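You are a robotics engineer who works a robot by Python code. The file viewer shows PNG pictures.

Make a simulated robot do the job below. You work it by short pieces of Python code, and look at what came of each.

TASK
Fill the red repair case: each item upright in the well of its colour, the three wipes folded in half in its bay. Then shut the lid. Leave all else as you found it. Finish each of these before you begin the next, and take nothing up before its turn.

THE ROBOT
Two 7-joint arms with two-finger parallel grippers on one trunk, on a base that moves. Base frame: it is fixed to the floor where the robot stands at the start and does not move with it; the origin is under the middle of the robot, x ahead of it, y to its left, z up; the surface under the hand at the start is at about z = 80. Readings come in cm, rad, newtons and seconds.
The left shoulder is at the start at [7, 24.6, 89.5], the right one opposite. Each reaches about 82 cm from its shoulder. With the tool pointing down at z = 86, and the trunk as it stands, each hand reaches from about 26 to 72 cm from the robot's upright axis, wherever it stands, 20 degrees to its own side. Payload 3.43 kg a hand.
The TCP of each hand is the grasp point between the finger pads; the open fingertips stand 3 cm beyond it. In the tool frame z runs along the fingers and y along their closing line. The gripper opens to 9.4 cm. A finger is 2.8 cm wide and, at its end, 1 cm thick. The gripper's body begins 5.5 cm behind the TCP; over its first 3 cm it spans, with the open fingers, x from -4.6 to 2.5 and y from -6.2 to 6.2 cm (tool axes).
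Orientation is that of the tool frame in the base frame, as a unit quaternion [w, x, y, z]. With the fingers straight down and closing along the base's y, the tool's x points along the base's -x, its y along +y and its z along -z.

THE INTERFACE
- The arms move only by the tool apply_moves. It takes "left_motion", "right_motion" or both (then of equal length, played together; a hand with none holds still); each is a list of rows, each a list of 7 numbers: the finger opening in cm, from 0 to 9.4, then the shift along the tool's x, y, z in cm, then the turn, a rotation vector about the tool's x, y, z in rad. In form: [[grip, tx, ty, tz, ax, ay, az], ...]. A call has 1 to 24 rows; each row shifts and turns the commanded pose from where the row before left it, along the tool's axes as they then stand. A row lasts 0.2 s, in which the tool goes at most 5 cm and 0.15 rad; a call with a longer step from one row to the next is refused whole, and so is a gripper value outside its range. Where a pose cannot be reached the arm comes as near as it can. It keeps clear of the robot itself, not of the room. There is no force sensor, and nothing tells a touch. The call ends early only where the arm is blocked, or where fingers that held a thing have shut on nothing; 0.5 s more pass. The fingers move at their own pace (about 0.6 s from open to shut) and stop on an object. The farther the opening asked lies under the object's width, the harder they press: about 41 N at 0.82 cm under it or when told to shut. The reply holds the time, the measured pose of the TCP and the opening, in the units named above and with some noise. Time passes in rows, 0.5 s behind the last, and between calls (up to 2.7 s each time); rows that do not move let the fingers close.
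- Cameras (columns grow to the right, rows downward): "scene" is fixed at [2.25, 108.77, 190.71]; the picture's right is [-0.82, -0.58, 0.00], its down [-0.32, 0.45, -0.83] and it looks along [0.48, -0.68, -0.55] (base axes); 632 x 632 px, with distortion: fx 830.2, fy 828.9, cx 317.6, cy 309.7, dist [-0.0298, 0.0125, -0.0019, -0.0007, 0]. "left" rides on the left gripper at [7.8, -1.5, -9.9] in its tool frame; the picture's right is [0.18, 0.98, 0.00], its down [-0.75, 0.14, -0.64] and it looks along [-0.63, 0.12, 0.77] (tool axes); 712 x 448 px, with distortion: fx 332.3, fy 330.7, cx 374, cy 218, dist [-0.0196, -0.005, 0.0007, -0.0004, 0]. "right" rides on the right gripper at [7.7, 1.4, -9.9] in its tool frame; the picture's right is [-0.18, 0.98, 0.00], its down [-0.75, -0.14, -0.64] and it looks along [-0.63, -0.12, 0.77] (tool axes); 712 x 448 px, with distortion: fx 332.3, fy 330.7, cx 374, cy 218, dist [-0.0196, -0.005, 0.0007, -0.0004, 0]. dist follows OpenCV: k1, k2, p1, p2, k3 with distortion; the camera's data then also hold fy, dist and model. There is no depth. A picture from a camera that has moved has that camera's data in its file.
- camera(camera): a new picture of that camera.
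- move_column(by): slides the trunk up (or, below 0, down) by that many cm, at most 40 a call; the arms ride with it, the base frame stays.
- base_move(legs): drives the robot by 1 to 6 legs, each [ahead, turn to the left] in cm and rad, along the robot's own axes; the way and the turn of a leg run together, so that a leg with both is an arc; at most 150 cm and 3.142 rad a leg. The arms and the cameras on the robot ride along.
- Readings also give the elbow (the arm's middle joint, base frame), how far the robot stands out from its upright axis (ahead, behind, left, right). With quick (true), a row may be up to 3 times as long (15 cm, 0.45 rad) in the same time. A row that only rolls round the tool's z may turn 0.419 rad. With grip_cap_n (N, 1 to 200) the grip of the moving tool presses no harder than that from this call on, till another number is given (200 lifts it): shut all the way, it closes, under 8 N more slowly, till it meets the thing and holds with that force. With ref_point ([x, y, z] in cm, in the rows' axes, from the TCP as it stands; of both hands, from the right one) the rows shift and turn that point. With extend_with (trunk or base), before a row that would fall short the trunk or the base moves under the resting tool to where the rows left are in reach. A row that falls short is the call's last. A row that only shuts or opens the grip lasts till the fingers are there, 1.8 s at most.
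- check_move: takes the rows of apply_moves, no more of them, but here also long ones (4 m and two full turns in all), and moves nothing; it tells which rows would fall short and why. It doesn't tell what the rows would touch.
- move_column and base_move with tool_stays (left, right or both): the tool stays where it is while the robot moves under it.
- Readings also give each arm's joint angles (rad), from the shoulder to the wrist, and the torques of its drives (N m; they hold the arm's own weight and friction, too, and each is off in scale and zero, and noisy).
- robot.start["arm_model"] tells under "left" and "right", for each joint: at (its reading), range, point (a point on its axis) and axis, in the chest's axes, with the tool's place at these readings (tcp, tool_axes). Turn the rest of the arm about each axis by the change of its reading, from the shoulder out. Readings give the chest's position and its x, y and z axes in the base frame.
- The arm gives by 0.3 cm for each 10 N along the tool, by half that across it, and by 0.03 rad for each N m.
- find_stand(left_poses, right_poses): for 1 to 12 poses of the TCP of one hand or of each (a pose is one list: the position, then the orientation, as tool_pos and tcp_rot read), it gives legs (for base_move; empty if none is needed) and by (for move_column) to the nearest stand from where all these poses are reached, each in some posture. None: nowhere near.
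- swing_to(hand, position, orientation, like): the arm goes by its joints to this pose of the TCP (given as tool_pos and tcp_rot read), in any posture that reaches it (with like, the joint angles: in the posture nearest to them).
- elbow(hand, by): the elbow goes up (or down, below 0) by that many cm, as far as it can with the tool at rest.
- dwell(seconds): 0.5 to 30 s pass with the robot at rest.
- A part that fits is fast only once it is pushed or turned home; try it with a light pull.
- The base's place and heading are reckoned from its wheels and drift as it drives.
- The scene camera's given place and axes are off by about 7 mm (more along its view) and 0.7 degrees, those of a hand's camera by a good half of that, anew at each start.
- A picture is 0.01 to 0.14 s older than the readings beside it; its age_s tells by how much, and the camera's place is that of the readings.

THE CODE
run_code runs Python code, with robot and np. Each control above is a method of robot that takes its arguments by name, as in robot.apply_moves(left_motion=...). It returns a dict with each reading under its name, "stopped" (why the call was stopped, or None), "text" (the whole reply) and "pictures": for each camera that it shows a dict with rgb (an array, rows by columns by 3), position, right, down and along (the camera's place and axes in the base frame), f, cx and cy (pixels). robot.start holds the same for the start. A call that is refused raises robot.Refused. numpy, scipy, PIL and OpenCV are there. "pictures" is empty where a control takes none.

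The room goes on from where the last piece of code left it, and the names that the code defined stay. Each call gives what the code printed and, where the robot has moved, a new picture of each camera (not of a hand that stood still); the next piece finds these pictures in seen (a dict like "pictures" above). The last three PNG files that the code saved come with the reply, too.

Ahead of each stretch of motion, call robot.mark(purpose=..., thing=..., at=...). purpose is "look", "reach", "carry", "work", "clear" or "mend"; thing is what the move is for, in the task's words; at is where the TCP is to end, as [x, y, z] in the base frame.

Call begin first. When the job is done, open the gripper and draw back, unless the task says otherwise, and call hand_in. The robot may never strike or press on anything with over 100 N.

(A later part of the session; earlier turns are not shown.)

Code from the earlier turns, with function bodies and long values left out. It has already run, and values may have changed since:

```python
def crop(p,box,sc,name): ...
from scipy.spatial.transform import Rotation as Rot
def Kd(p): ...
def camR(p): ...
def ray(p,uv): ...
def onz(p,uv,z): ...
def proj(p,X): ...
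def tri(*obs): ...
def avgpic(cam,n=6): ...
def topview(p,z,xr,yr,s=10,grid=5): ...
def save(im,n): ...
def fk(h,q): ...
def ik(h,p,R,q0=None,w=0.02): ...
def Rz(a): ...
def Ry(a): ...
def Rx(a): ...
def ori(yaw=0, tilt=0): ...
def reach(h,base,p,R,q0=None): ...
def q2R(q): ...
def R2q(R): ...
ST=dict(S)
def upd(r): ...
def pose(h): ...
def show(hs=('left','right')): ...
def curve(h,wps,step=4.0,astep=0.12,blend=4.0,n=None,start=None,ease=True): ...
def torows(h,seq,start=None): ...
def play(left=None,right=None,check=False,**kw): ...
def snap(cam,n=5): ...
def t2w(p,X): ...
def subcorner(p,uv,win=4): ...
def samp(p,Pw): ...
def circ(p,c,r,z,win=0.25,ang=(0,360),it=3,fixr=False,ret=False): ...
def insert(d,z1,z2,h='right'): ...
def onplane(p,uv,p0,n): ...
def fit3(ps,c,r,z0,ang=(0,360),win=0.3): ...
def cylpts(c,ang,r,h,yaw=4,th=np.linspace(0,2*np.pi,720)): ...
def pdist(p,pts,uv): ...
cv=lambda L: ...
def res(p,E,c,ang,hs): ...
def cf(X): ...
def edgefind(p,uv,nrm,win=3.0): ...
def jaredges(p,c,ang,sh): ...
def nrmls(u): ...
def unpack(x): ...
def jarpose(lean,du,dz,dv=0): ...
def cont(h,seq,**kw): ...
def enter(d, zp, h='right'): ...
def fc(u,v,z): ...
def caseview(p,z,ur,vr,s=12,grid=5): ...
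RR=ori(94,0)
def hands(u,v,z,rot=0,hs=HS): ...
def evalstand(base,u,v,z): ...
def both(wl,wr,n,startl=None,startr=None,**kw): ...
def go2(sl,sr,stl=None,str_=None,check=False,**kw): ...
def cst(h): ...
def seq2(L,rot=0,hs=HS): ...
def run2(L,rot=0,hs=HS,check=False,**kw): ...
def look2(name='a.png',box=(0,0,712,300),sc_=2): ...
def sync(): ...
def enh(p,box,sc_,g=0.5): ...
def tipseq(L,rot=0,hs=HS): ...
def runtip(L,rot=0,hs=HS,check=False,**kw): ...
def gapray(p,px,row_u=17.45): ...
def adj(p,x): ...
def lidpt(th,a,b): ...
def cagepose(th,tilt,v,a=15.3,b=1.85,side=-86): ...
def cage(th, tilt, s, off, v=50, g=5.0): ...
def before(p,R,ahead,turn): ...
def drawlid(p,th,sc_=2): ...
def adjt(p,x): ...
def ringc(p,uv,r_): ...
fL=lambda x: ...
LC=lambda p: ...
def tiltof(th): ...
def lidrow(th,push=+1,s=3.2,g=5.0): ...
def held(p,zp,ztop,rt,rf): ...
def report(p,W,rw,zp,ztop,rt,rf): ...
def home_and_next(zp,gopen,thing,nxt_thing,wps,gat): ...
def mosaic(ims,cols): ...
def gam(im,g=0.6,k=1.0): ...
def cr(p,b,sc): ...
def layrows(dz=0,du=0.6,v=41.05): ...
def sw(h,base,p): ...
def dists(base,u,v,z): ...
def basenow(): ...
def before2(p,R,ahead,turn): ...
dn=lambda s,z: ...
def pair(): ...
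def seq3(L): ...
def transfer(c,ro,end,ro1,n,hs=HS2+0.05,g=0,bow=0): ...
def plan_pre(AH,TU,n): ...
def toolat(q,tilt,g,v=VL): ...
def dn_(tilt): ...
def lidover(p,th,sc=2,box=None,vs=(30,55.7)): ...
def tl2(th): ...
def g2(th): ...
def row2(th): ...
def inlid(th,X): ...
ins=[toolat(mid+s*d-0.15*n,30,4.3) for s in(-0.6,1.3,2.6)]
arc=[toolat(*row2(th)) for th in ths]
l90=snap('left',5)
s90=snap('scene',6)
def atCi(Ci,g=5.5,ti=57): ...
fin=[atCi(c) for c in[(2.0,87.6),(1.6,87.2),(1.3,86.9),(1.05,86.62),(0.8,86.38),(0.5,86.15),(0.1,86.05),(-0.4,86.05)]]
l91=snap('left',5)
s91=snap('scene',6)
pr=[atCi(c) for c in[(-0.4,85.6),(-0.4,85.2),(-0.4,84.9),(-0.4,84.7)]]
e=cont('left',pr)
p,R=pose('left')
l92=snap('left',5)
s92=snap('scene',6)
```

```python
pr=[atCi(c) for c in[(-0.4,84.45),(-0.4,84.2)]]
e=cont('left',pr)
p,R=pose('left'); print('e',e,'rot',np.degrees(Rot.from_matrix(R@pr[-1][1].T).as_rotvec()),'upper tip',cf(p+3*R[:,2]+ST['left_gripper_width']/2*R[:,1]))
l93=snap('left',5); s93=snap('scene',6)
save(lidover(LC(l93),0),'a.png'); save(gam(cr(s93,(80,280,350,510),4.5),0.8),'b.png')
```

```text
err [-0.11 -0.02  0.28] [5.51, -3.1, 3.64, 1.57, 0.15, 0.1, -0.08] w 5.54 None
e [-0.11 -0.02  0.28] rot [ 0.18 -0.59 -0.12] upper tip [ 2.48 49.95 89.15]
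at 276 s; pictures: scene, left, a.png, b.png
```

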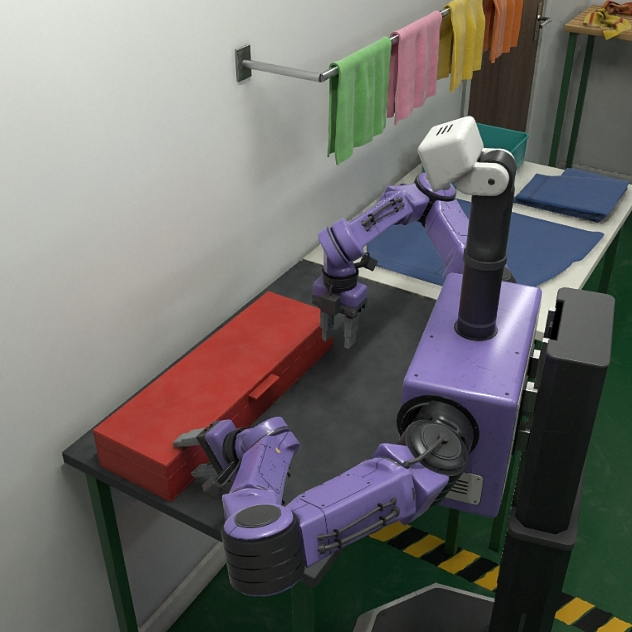

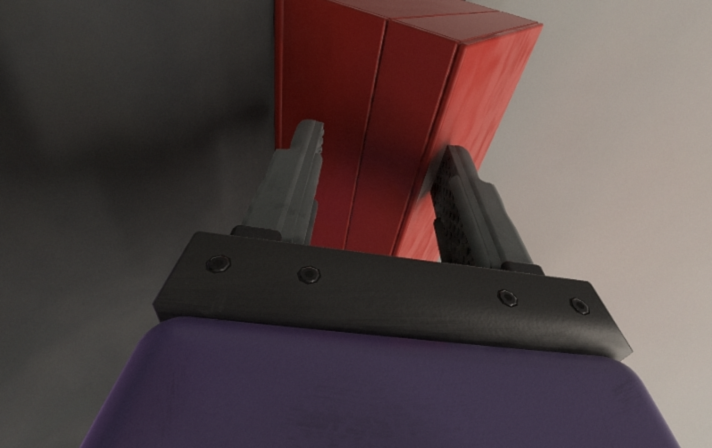

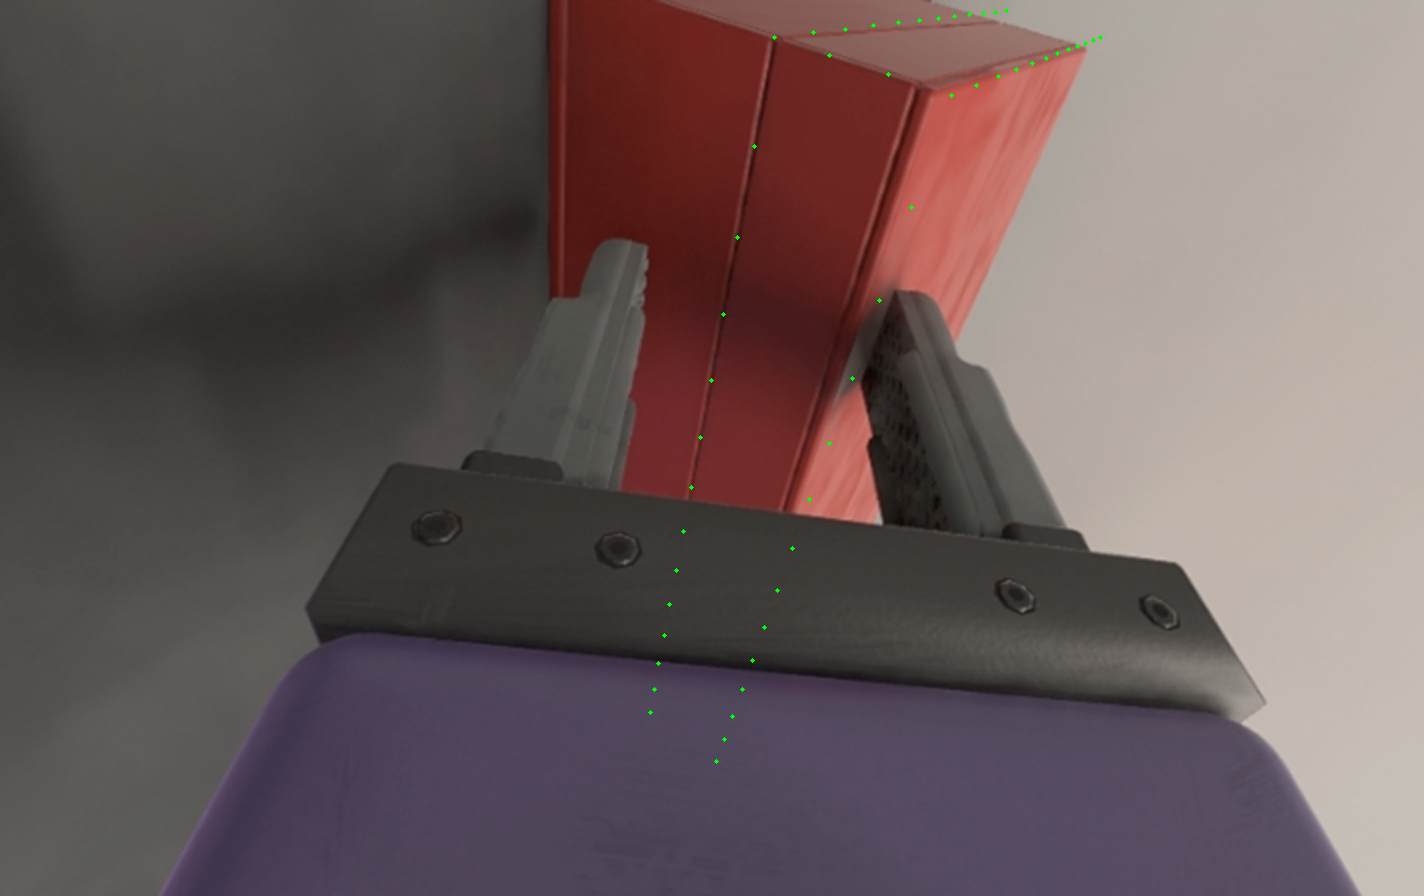

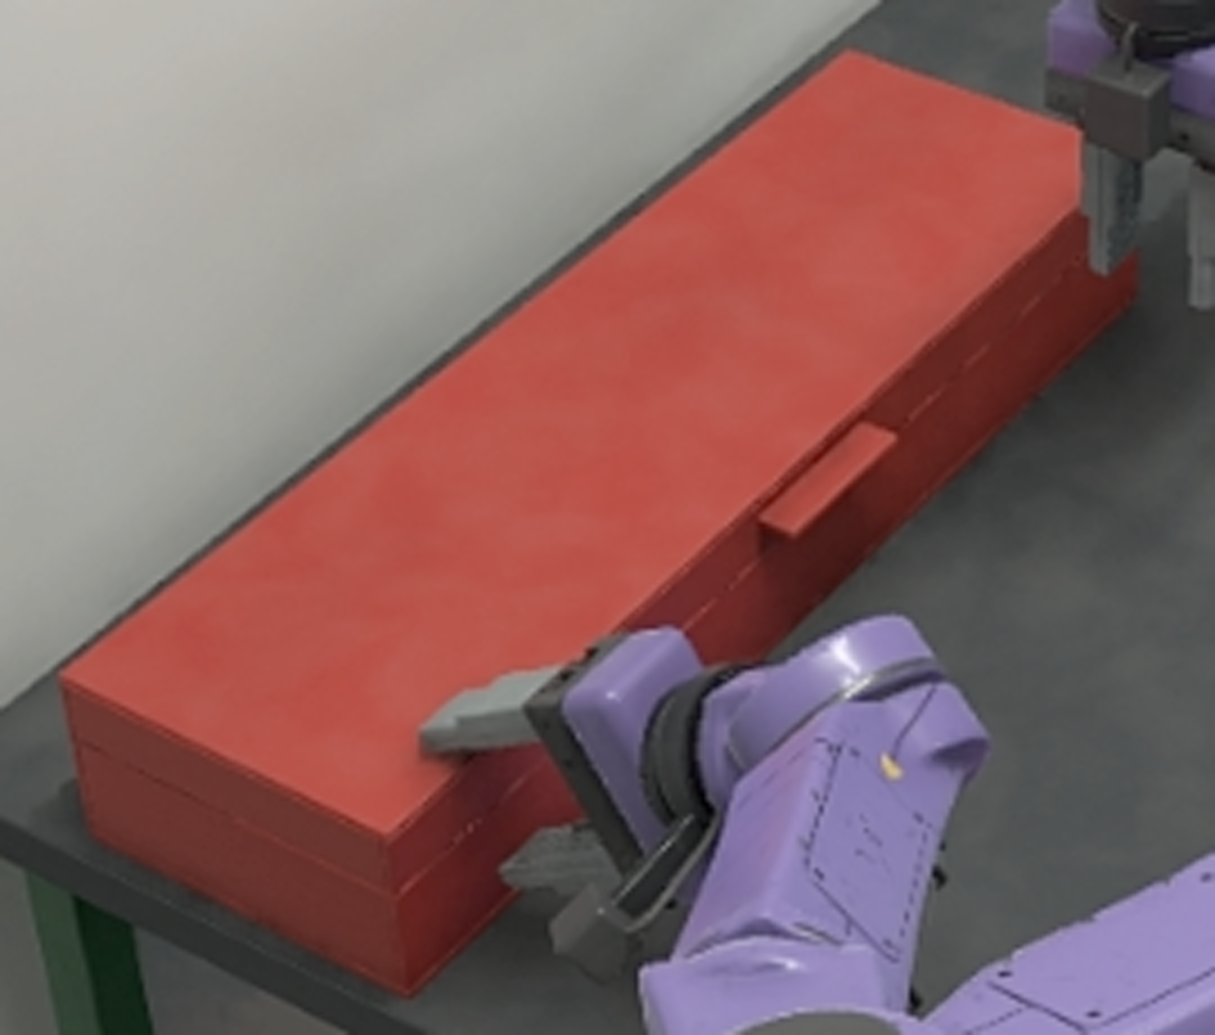

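```python
c=cst('left')
end=toolat((-7,97.0),40,8.0)
sl=curve('left',[atCi((-0.9,86.0)),toolat((-3.5,92.5),52,8.0),end],step=3.0,astep=0.09,blend=1.2,start=c)
sr=curve('right',[(cst('right')[0]+[0,0,2.0],RR,8.0)],n=len(sl),start=cst('right'))
robot.mark(purpose='clear',thing='lid',at=[float(x) for x in end[0]])
print([(np.round(cf(a[0]+3*a[1][:,2]),1).tolist(),a[2]) for a in sl])
if go2(sl,sr,cst('left'),cst('right'),check=True):
    go2(sl,sr,cst('left'),cst('right'))
l94=snap('left',5); r94=snap('right',5); s94=snap('scene',8)
save(gam(cr(s94,(80,280,350,510),4.5),0.8),'b.png')
save(mosaic([s0['rgb'] if 's0' in globals() and isinstance(s0,dict) else robot.start['pictures']['scene']['rgb'],s94['rgb']],2),'c.png')
```

```text
[([0.5, 50.0, 88.2], 5.5), ([-1.4, 50.0, 90.3], 8.0), ([-3.4, 50.0, 92.4], 8.0), ([-4.9, 50.0, 94.3], 8.0), ([-6.3, 50.0, 96.1], 8.0), ([-7.0, 50.0, 97.0], 8.0)]
left hand would fall short: row 2, 3, 4, 5, 6 (row 2: joint 4 at its end (1 is at the shoulder); short by 0.8 cm and 0.017 rad; the last pose is in reach with the trunk moved by -5.0 cm; with extend_with the robot looks for a place from which the rows are in reach)
at 276 s; pictures: scene, b.png, c.png
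```

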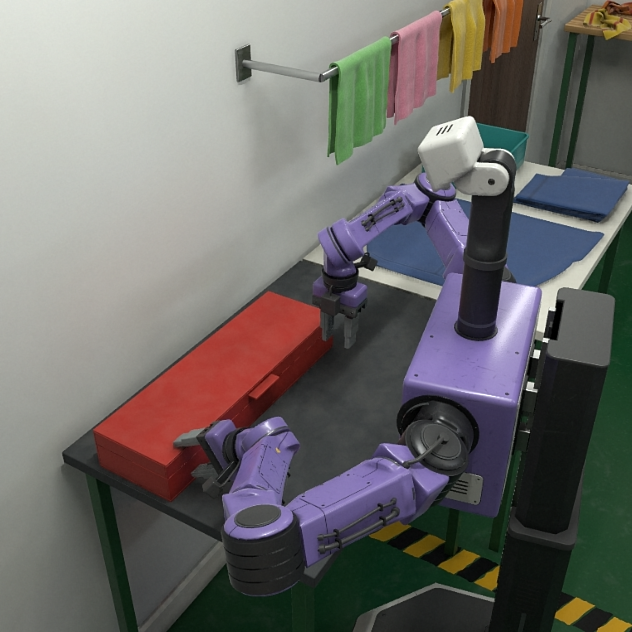

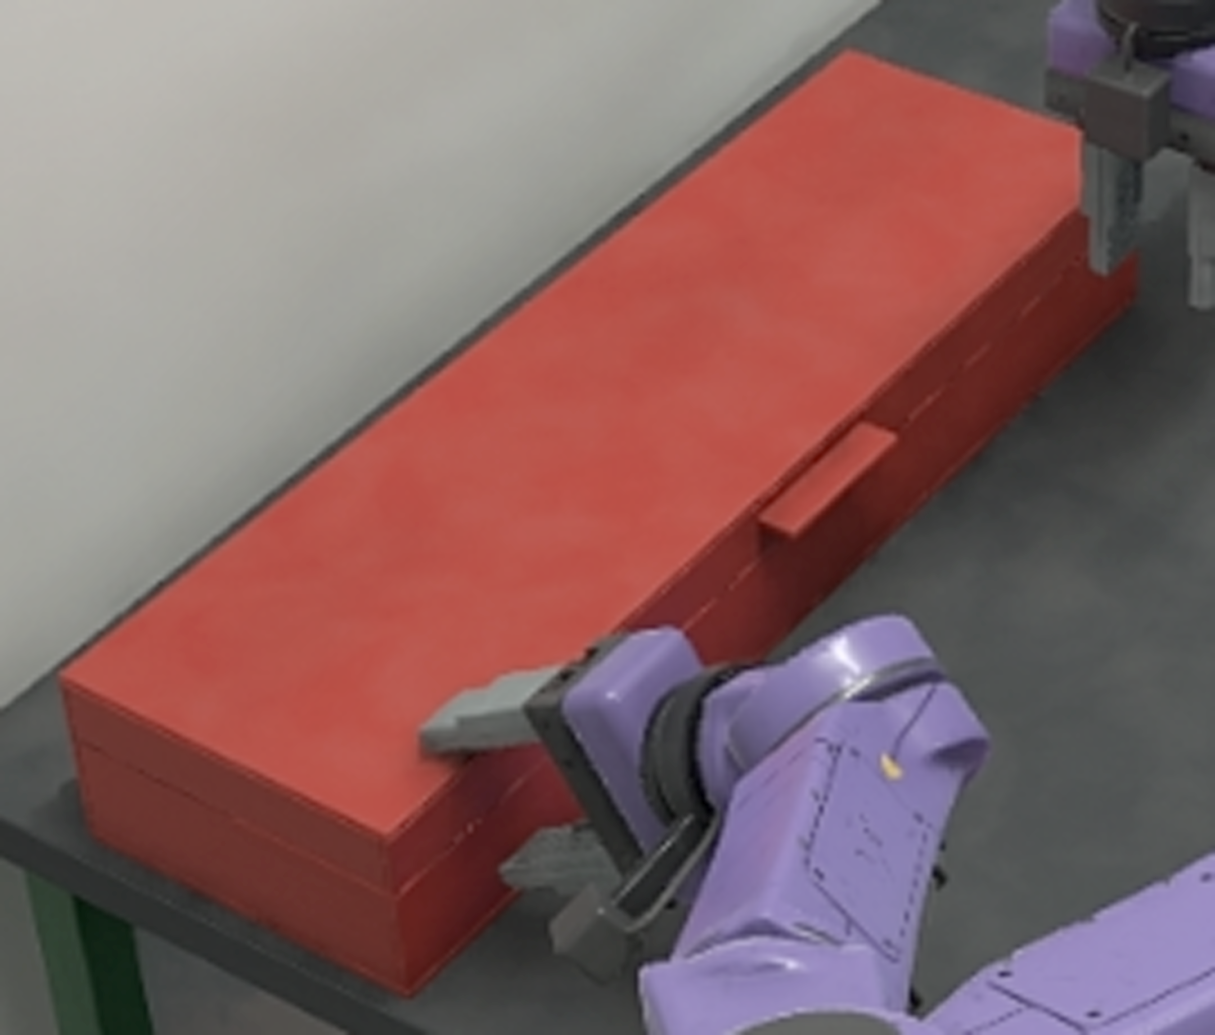

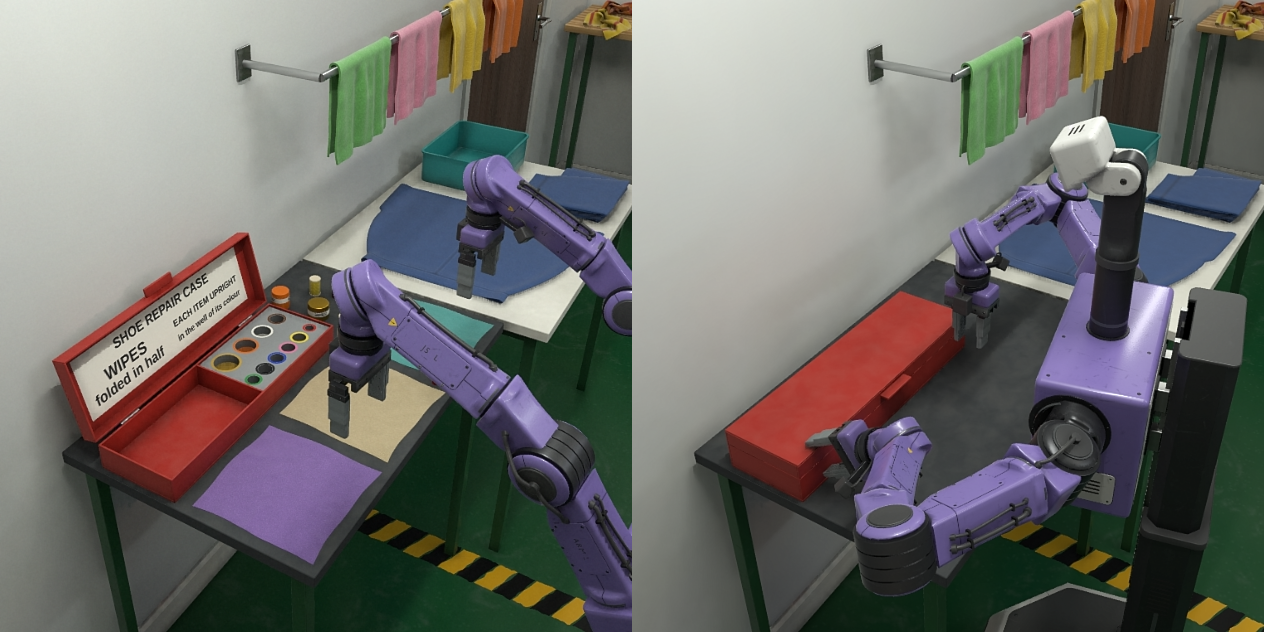

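```python
sl=[toolat(q,t,g) for q,t,g in[((0.9,88.0),55,5.5),((0.5,90.4),49,7.0),((-0.1,93.4),42,8.0),((-1.0,96.6),35,8.0),((-2.2,99.4),28,8.0),((-3.0,101.0),24,8.0)]]
sr=curve('right',[(cst('right')[0]+[0,0,2.0],RR,8.0)],n=len(sl),start=cst('right'))
robot.mark(purpose='clear',thing='lid',at=[float(x) for x in sl[-1][0]])
if go2(sl,sr,cst('left'),cst('right'),check=True):
    go2(sl,sr,cst('left'),cst('right'))
l94=snap('left',5); r94=snap('right',5); s94=snap('scene',8)
save(gam(cr(s94,(80,280,350,510),4.5),0.8),'b.png')
save(lidover(LC(l94),0),'a.png')
```

```text
every row is in reach
left at [ -4.22  49.94 103.73] err [ 0.01 -0.09 -0.01] [ 0.   -0.08  0.03] w 8.05 tq [8.55, -5.3, 5.93, -4.95, -0.48, 0.01, -0.05]
right at [-9.98 14.95 99.47] err [ 0.02 -0.05 -0.03] [ 0.09 -0.24 -0.03] w 8.02 tq [10.42, -1.43, 6.3, -2.25, -0.18, -0.06, -0.03]
at 278 s; pictures: scene, right, left, b.png, a.png
```

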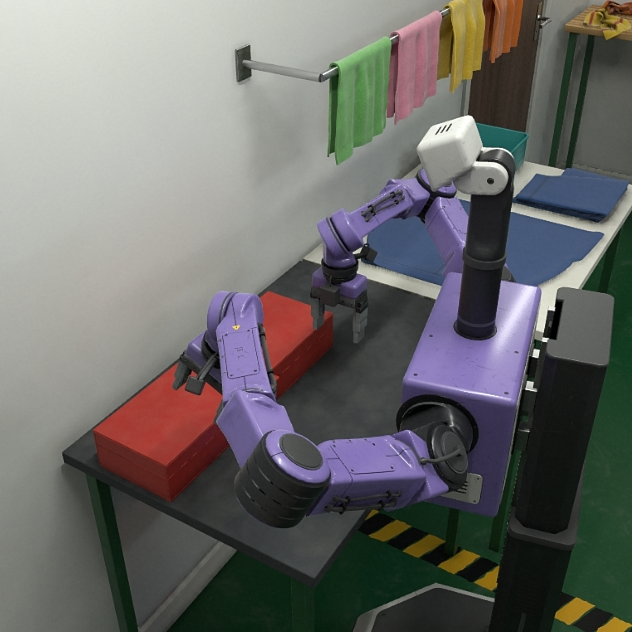

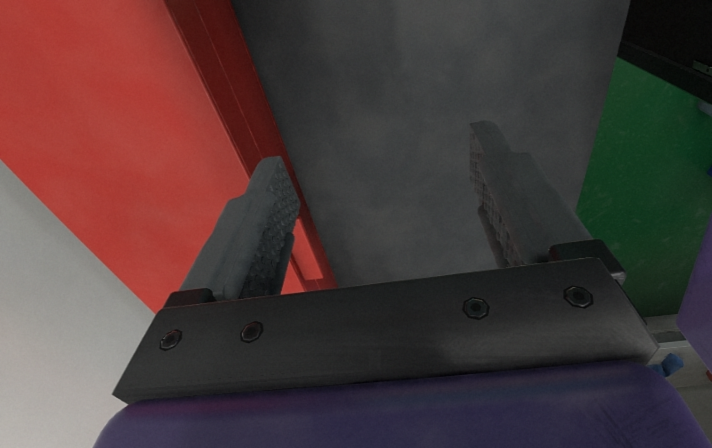

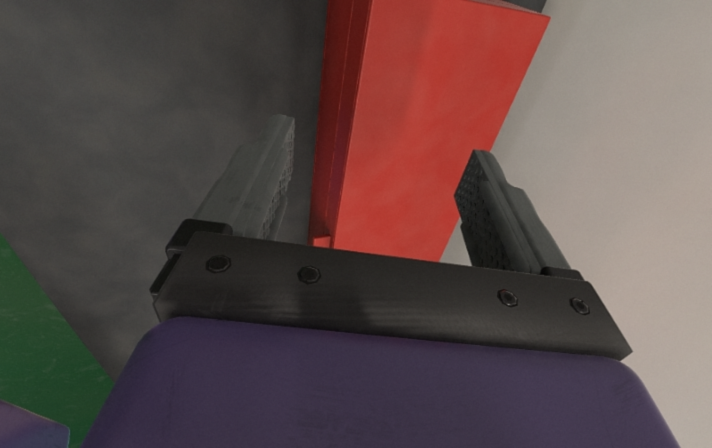

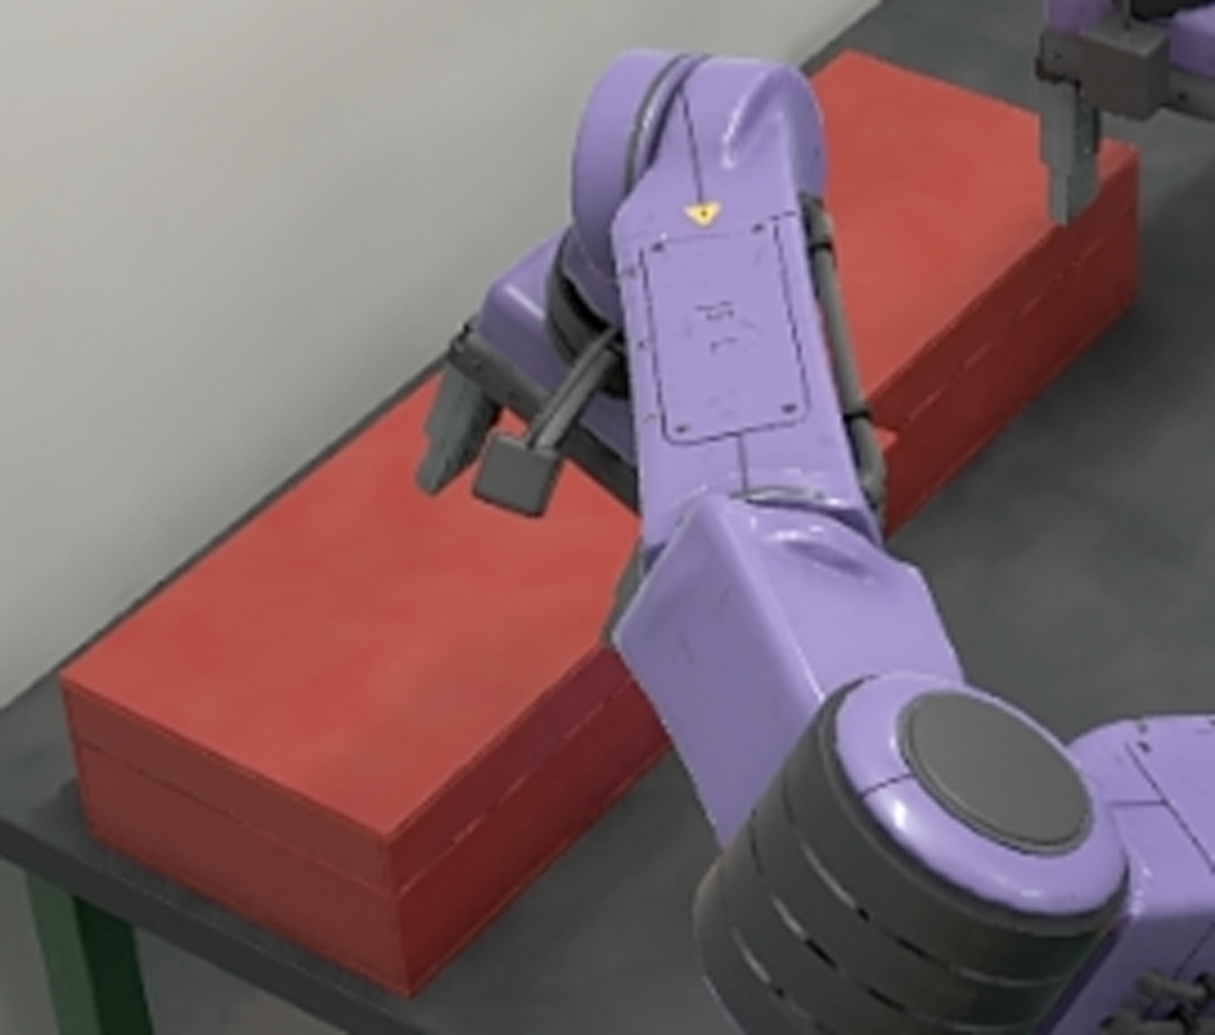

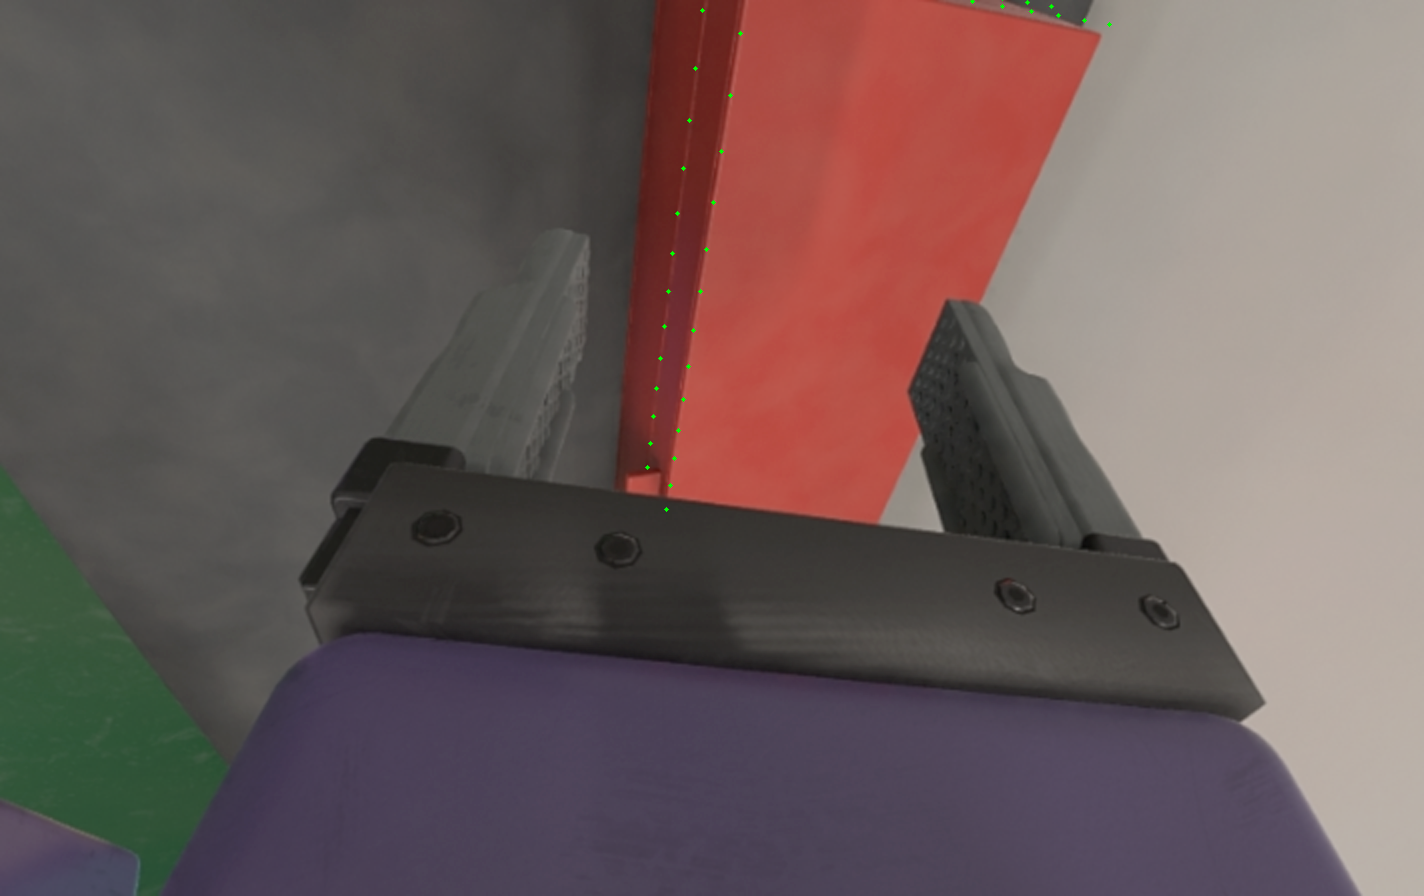

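Request:
hand_in()

```text
Handed in.
```

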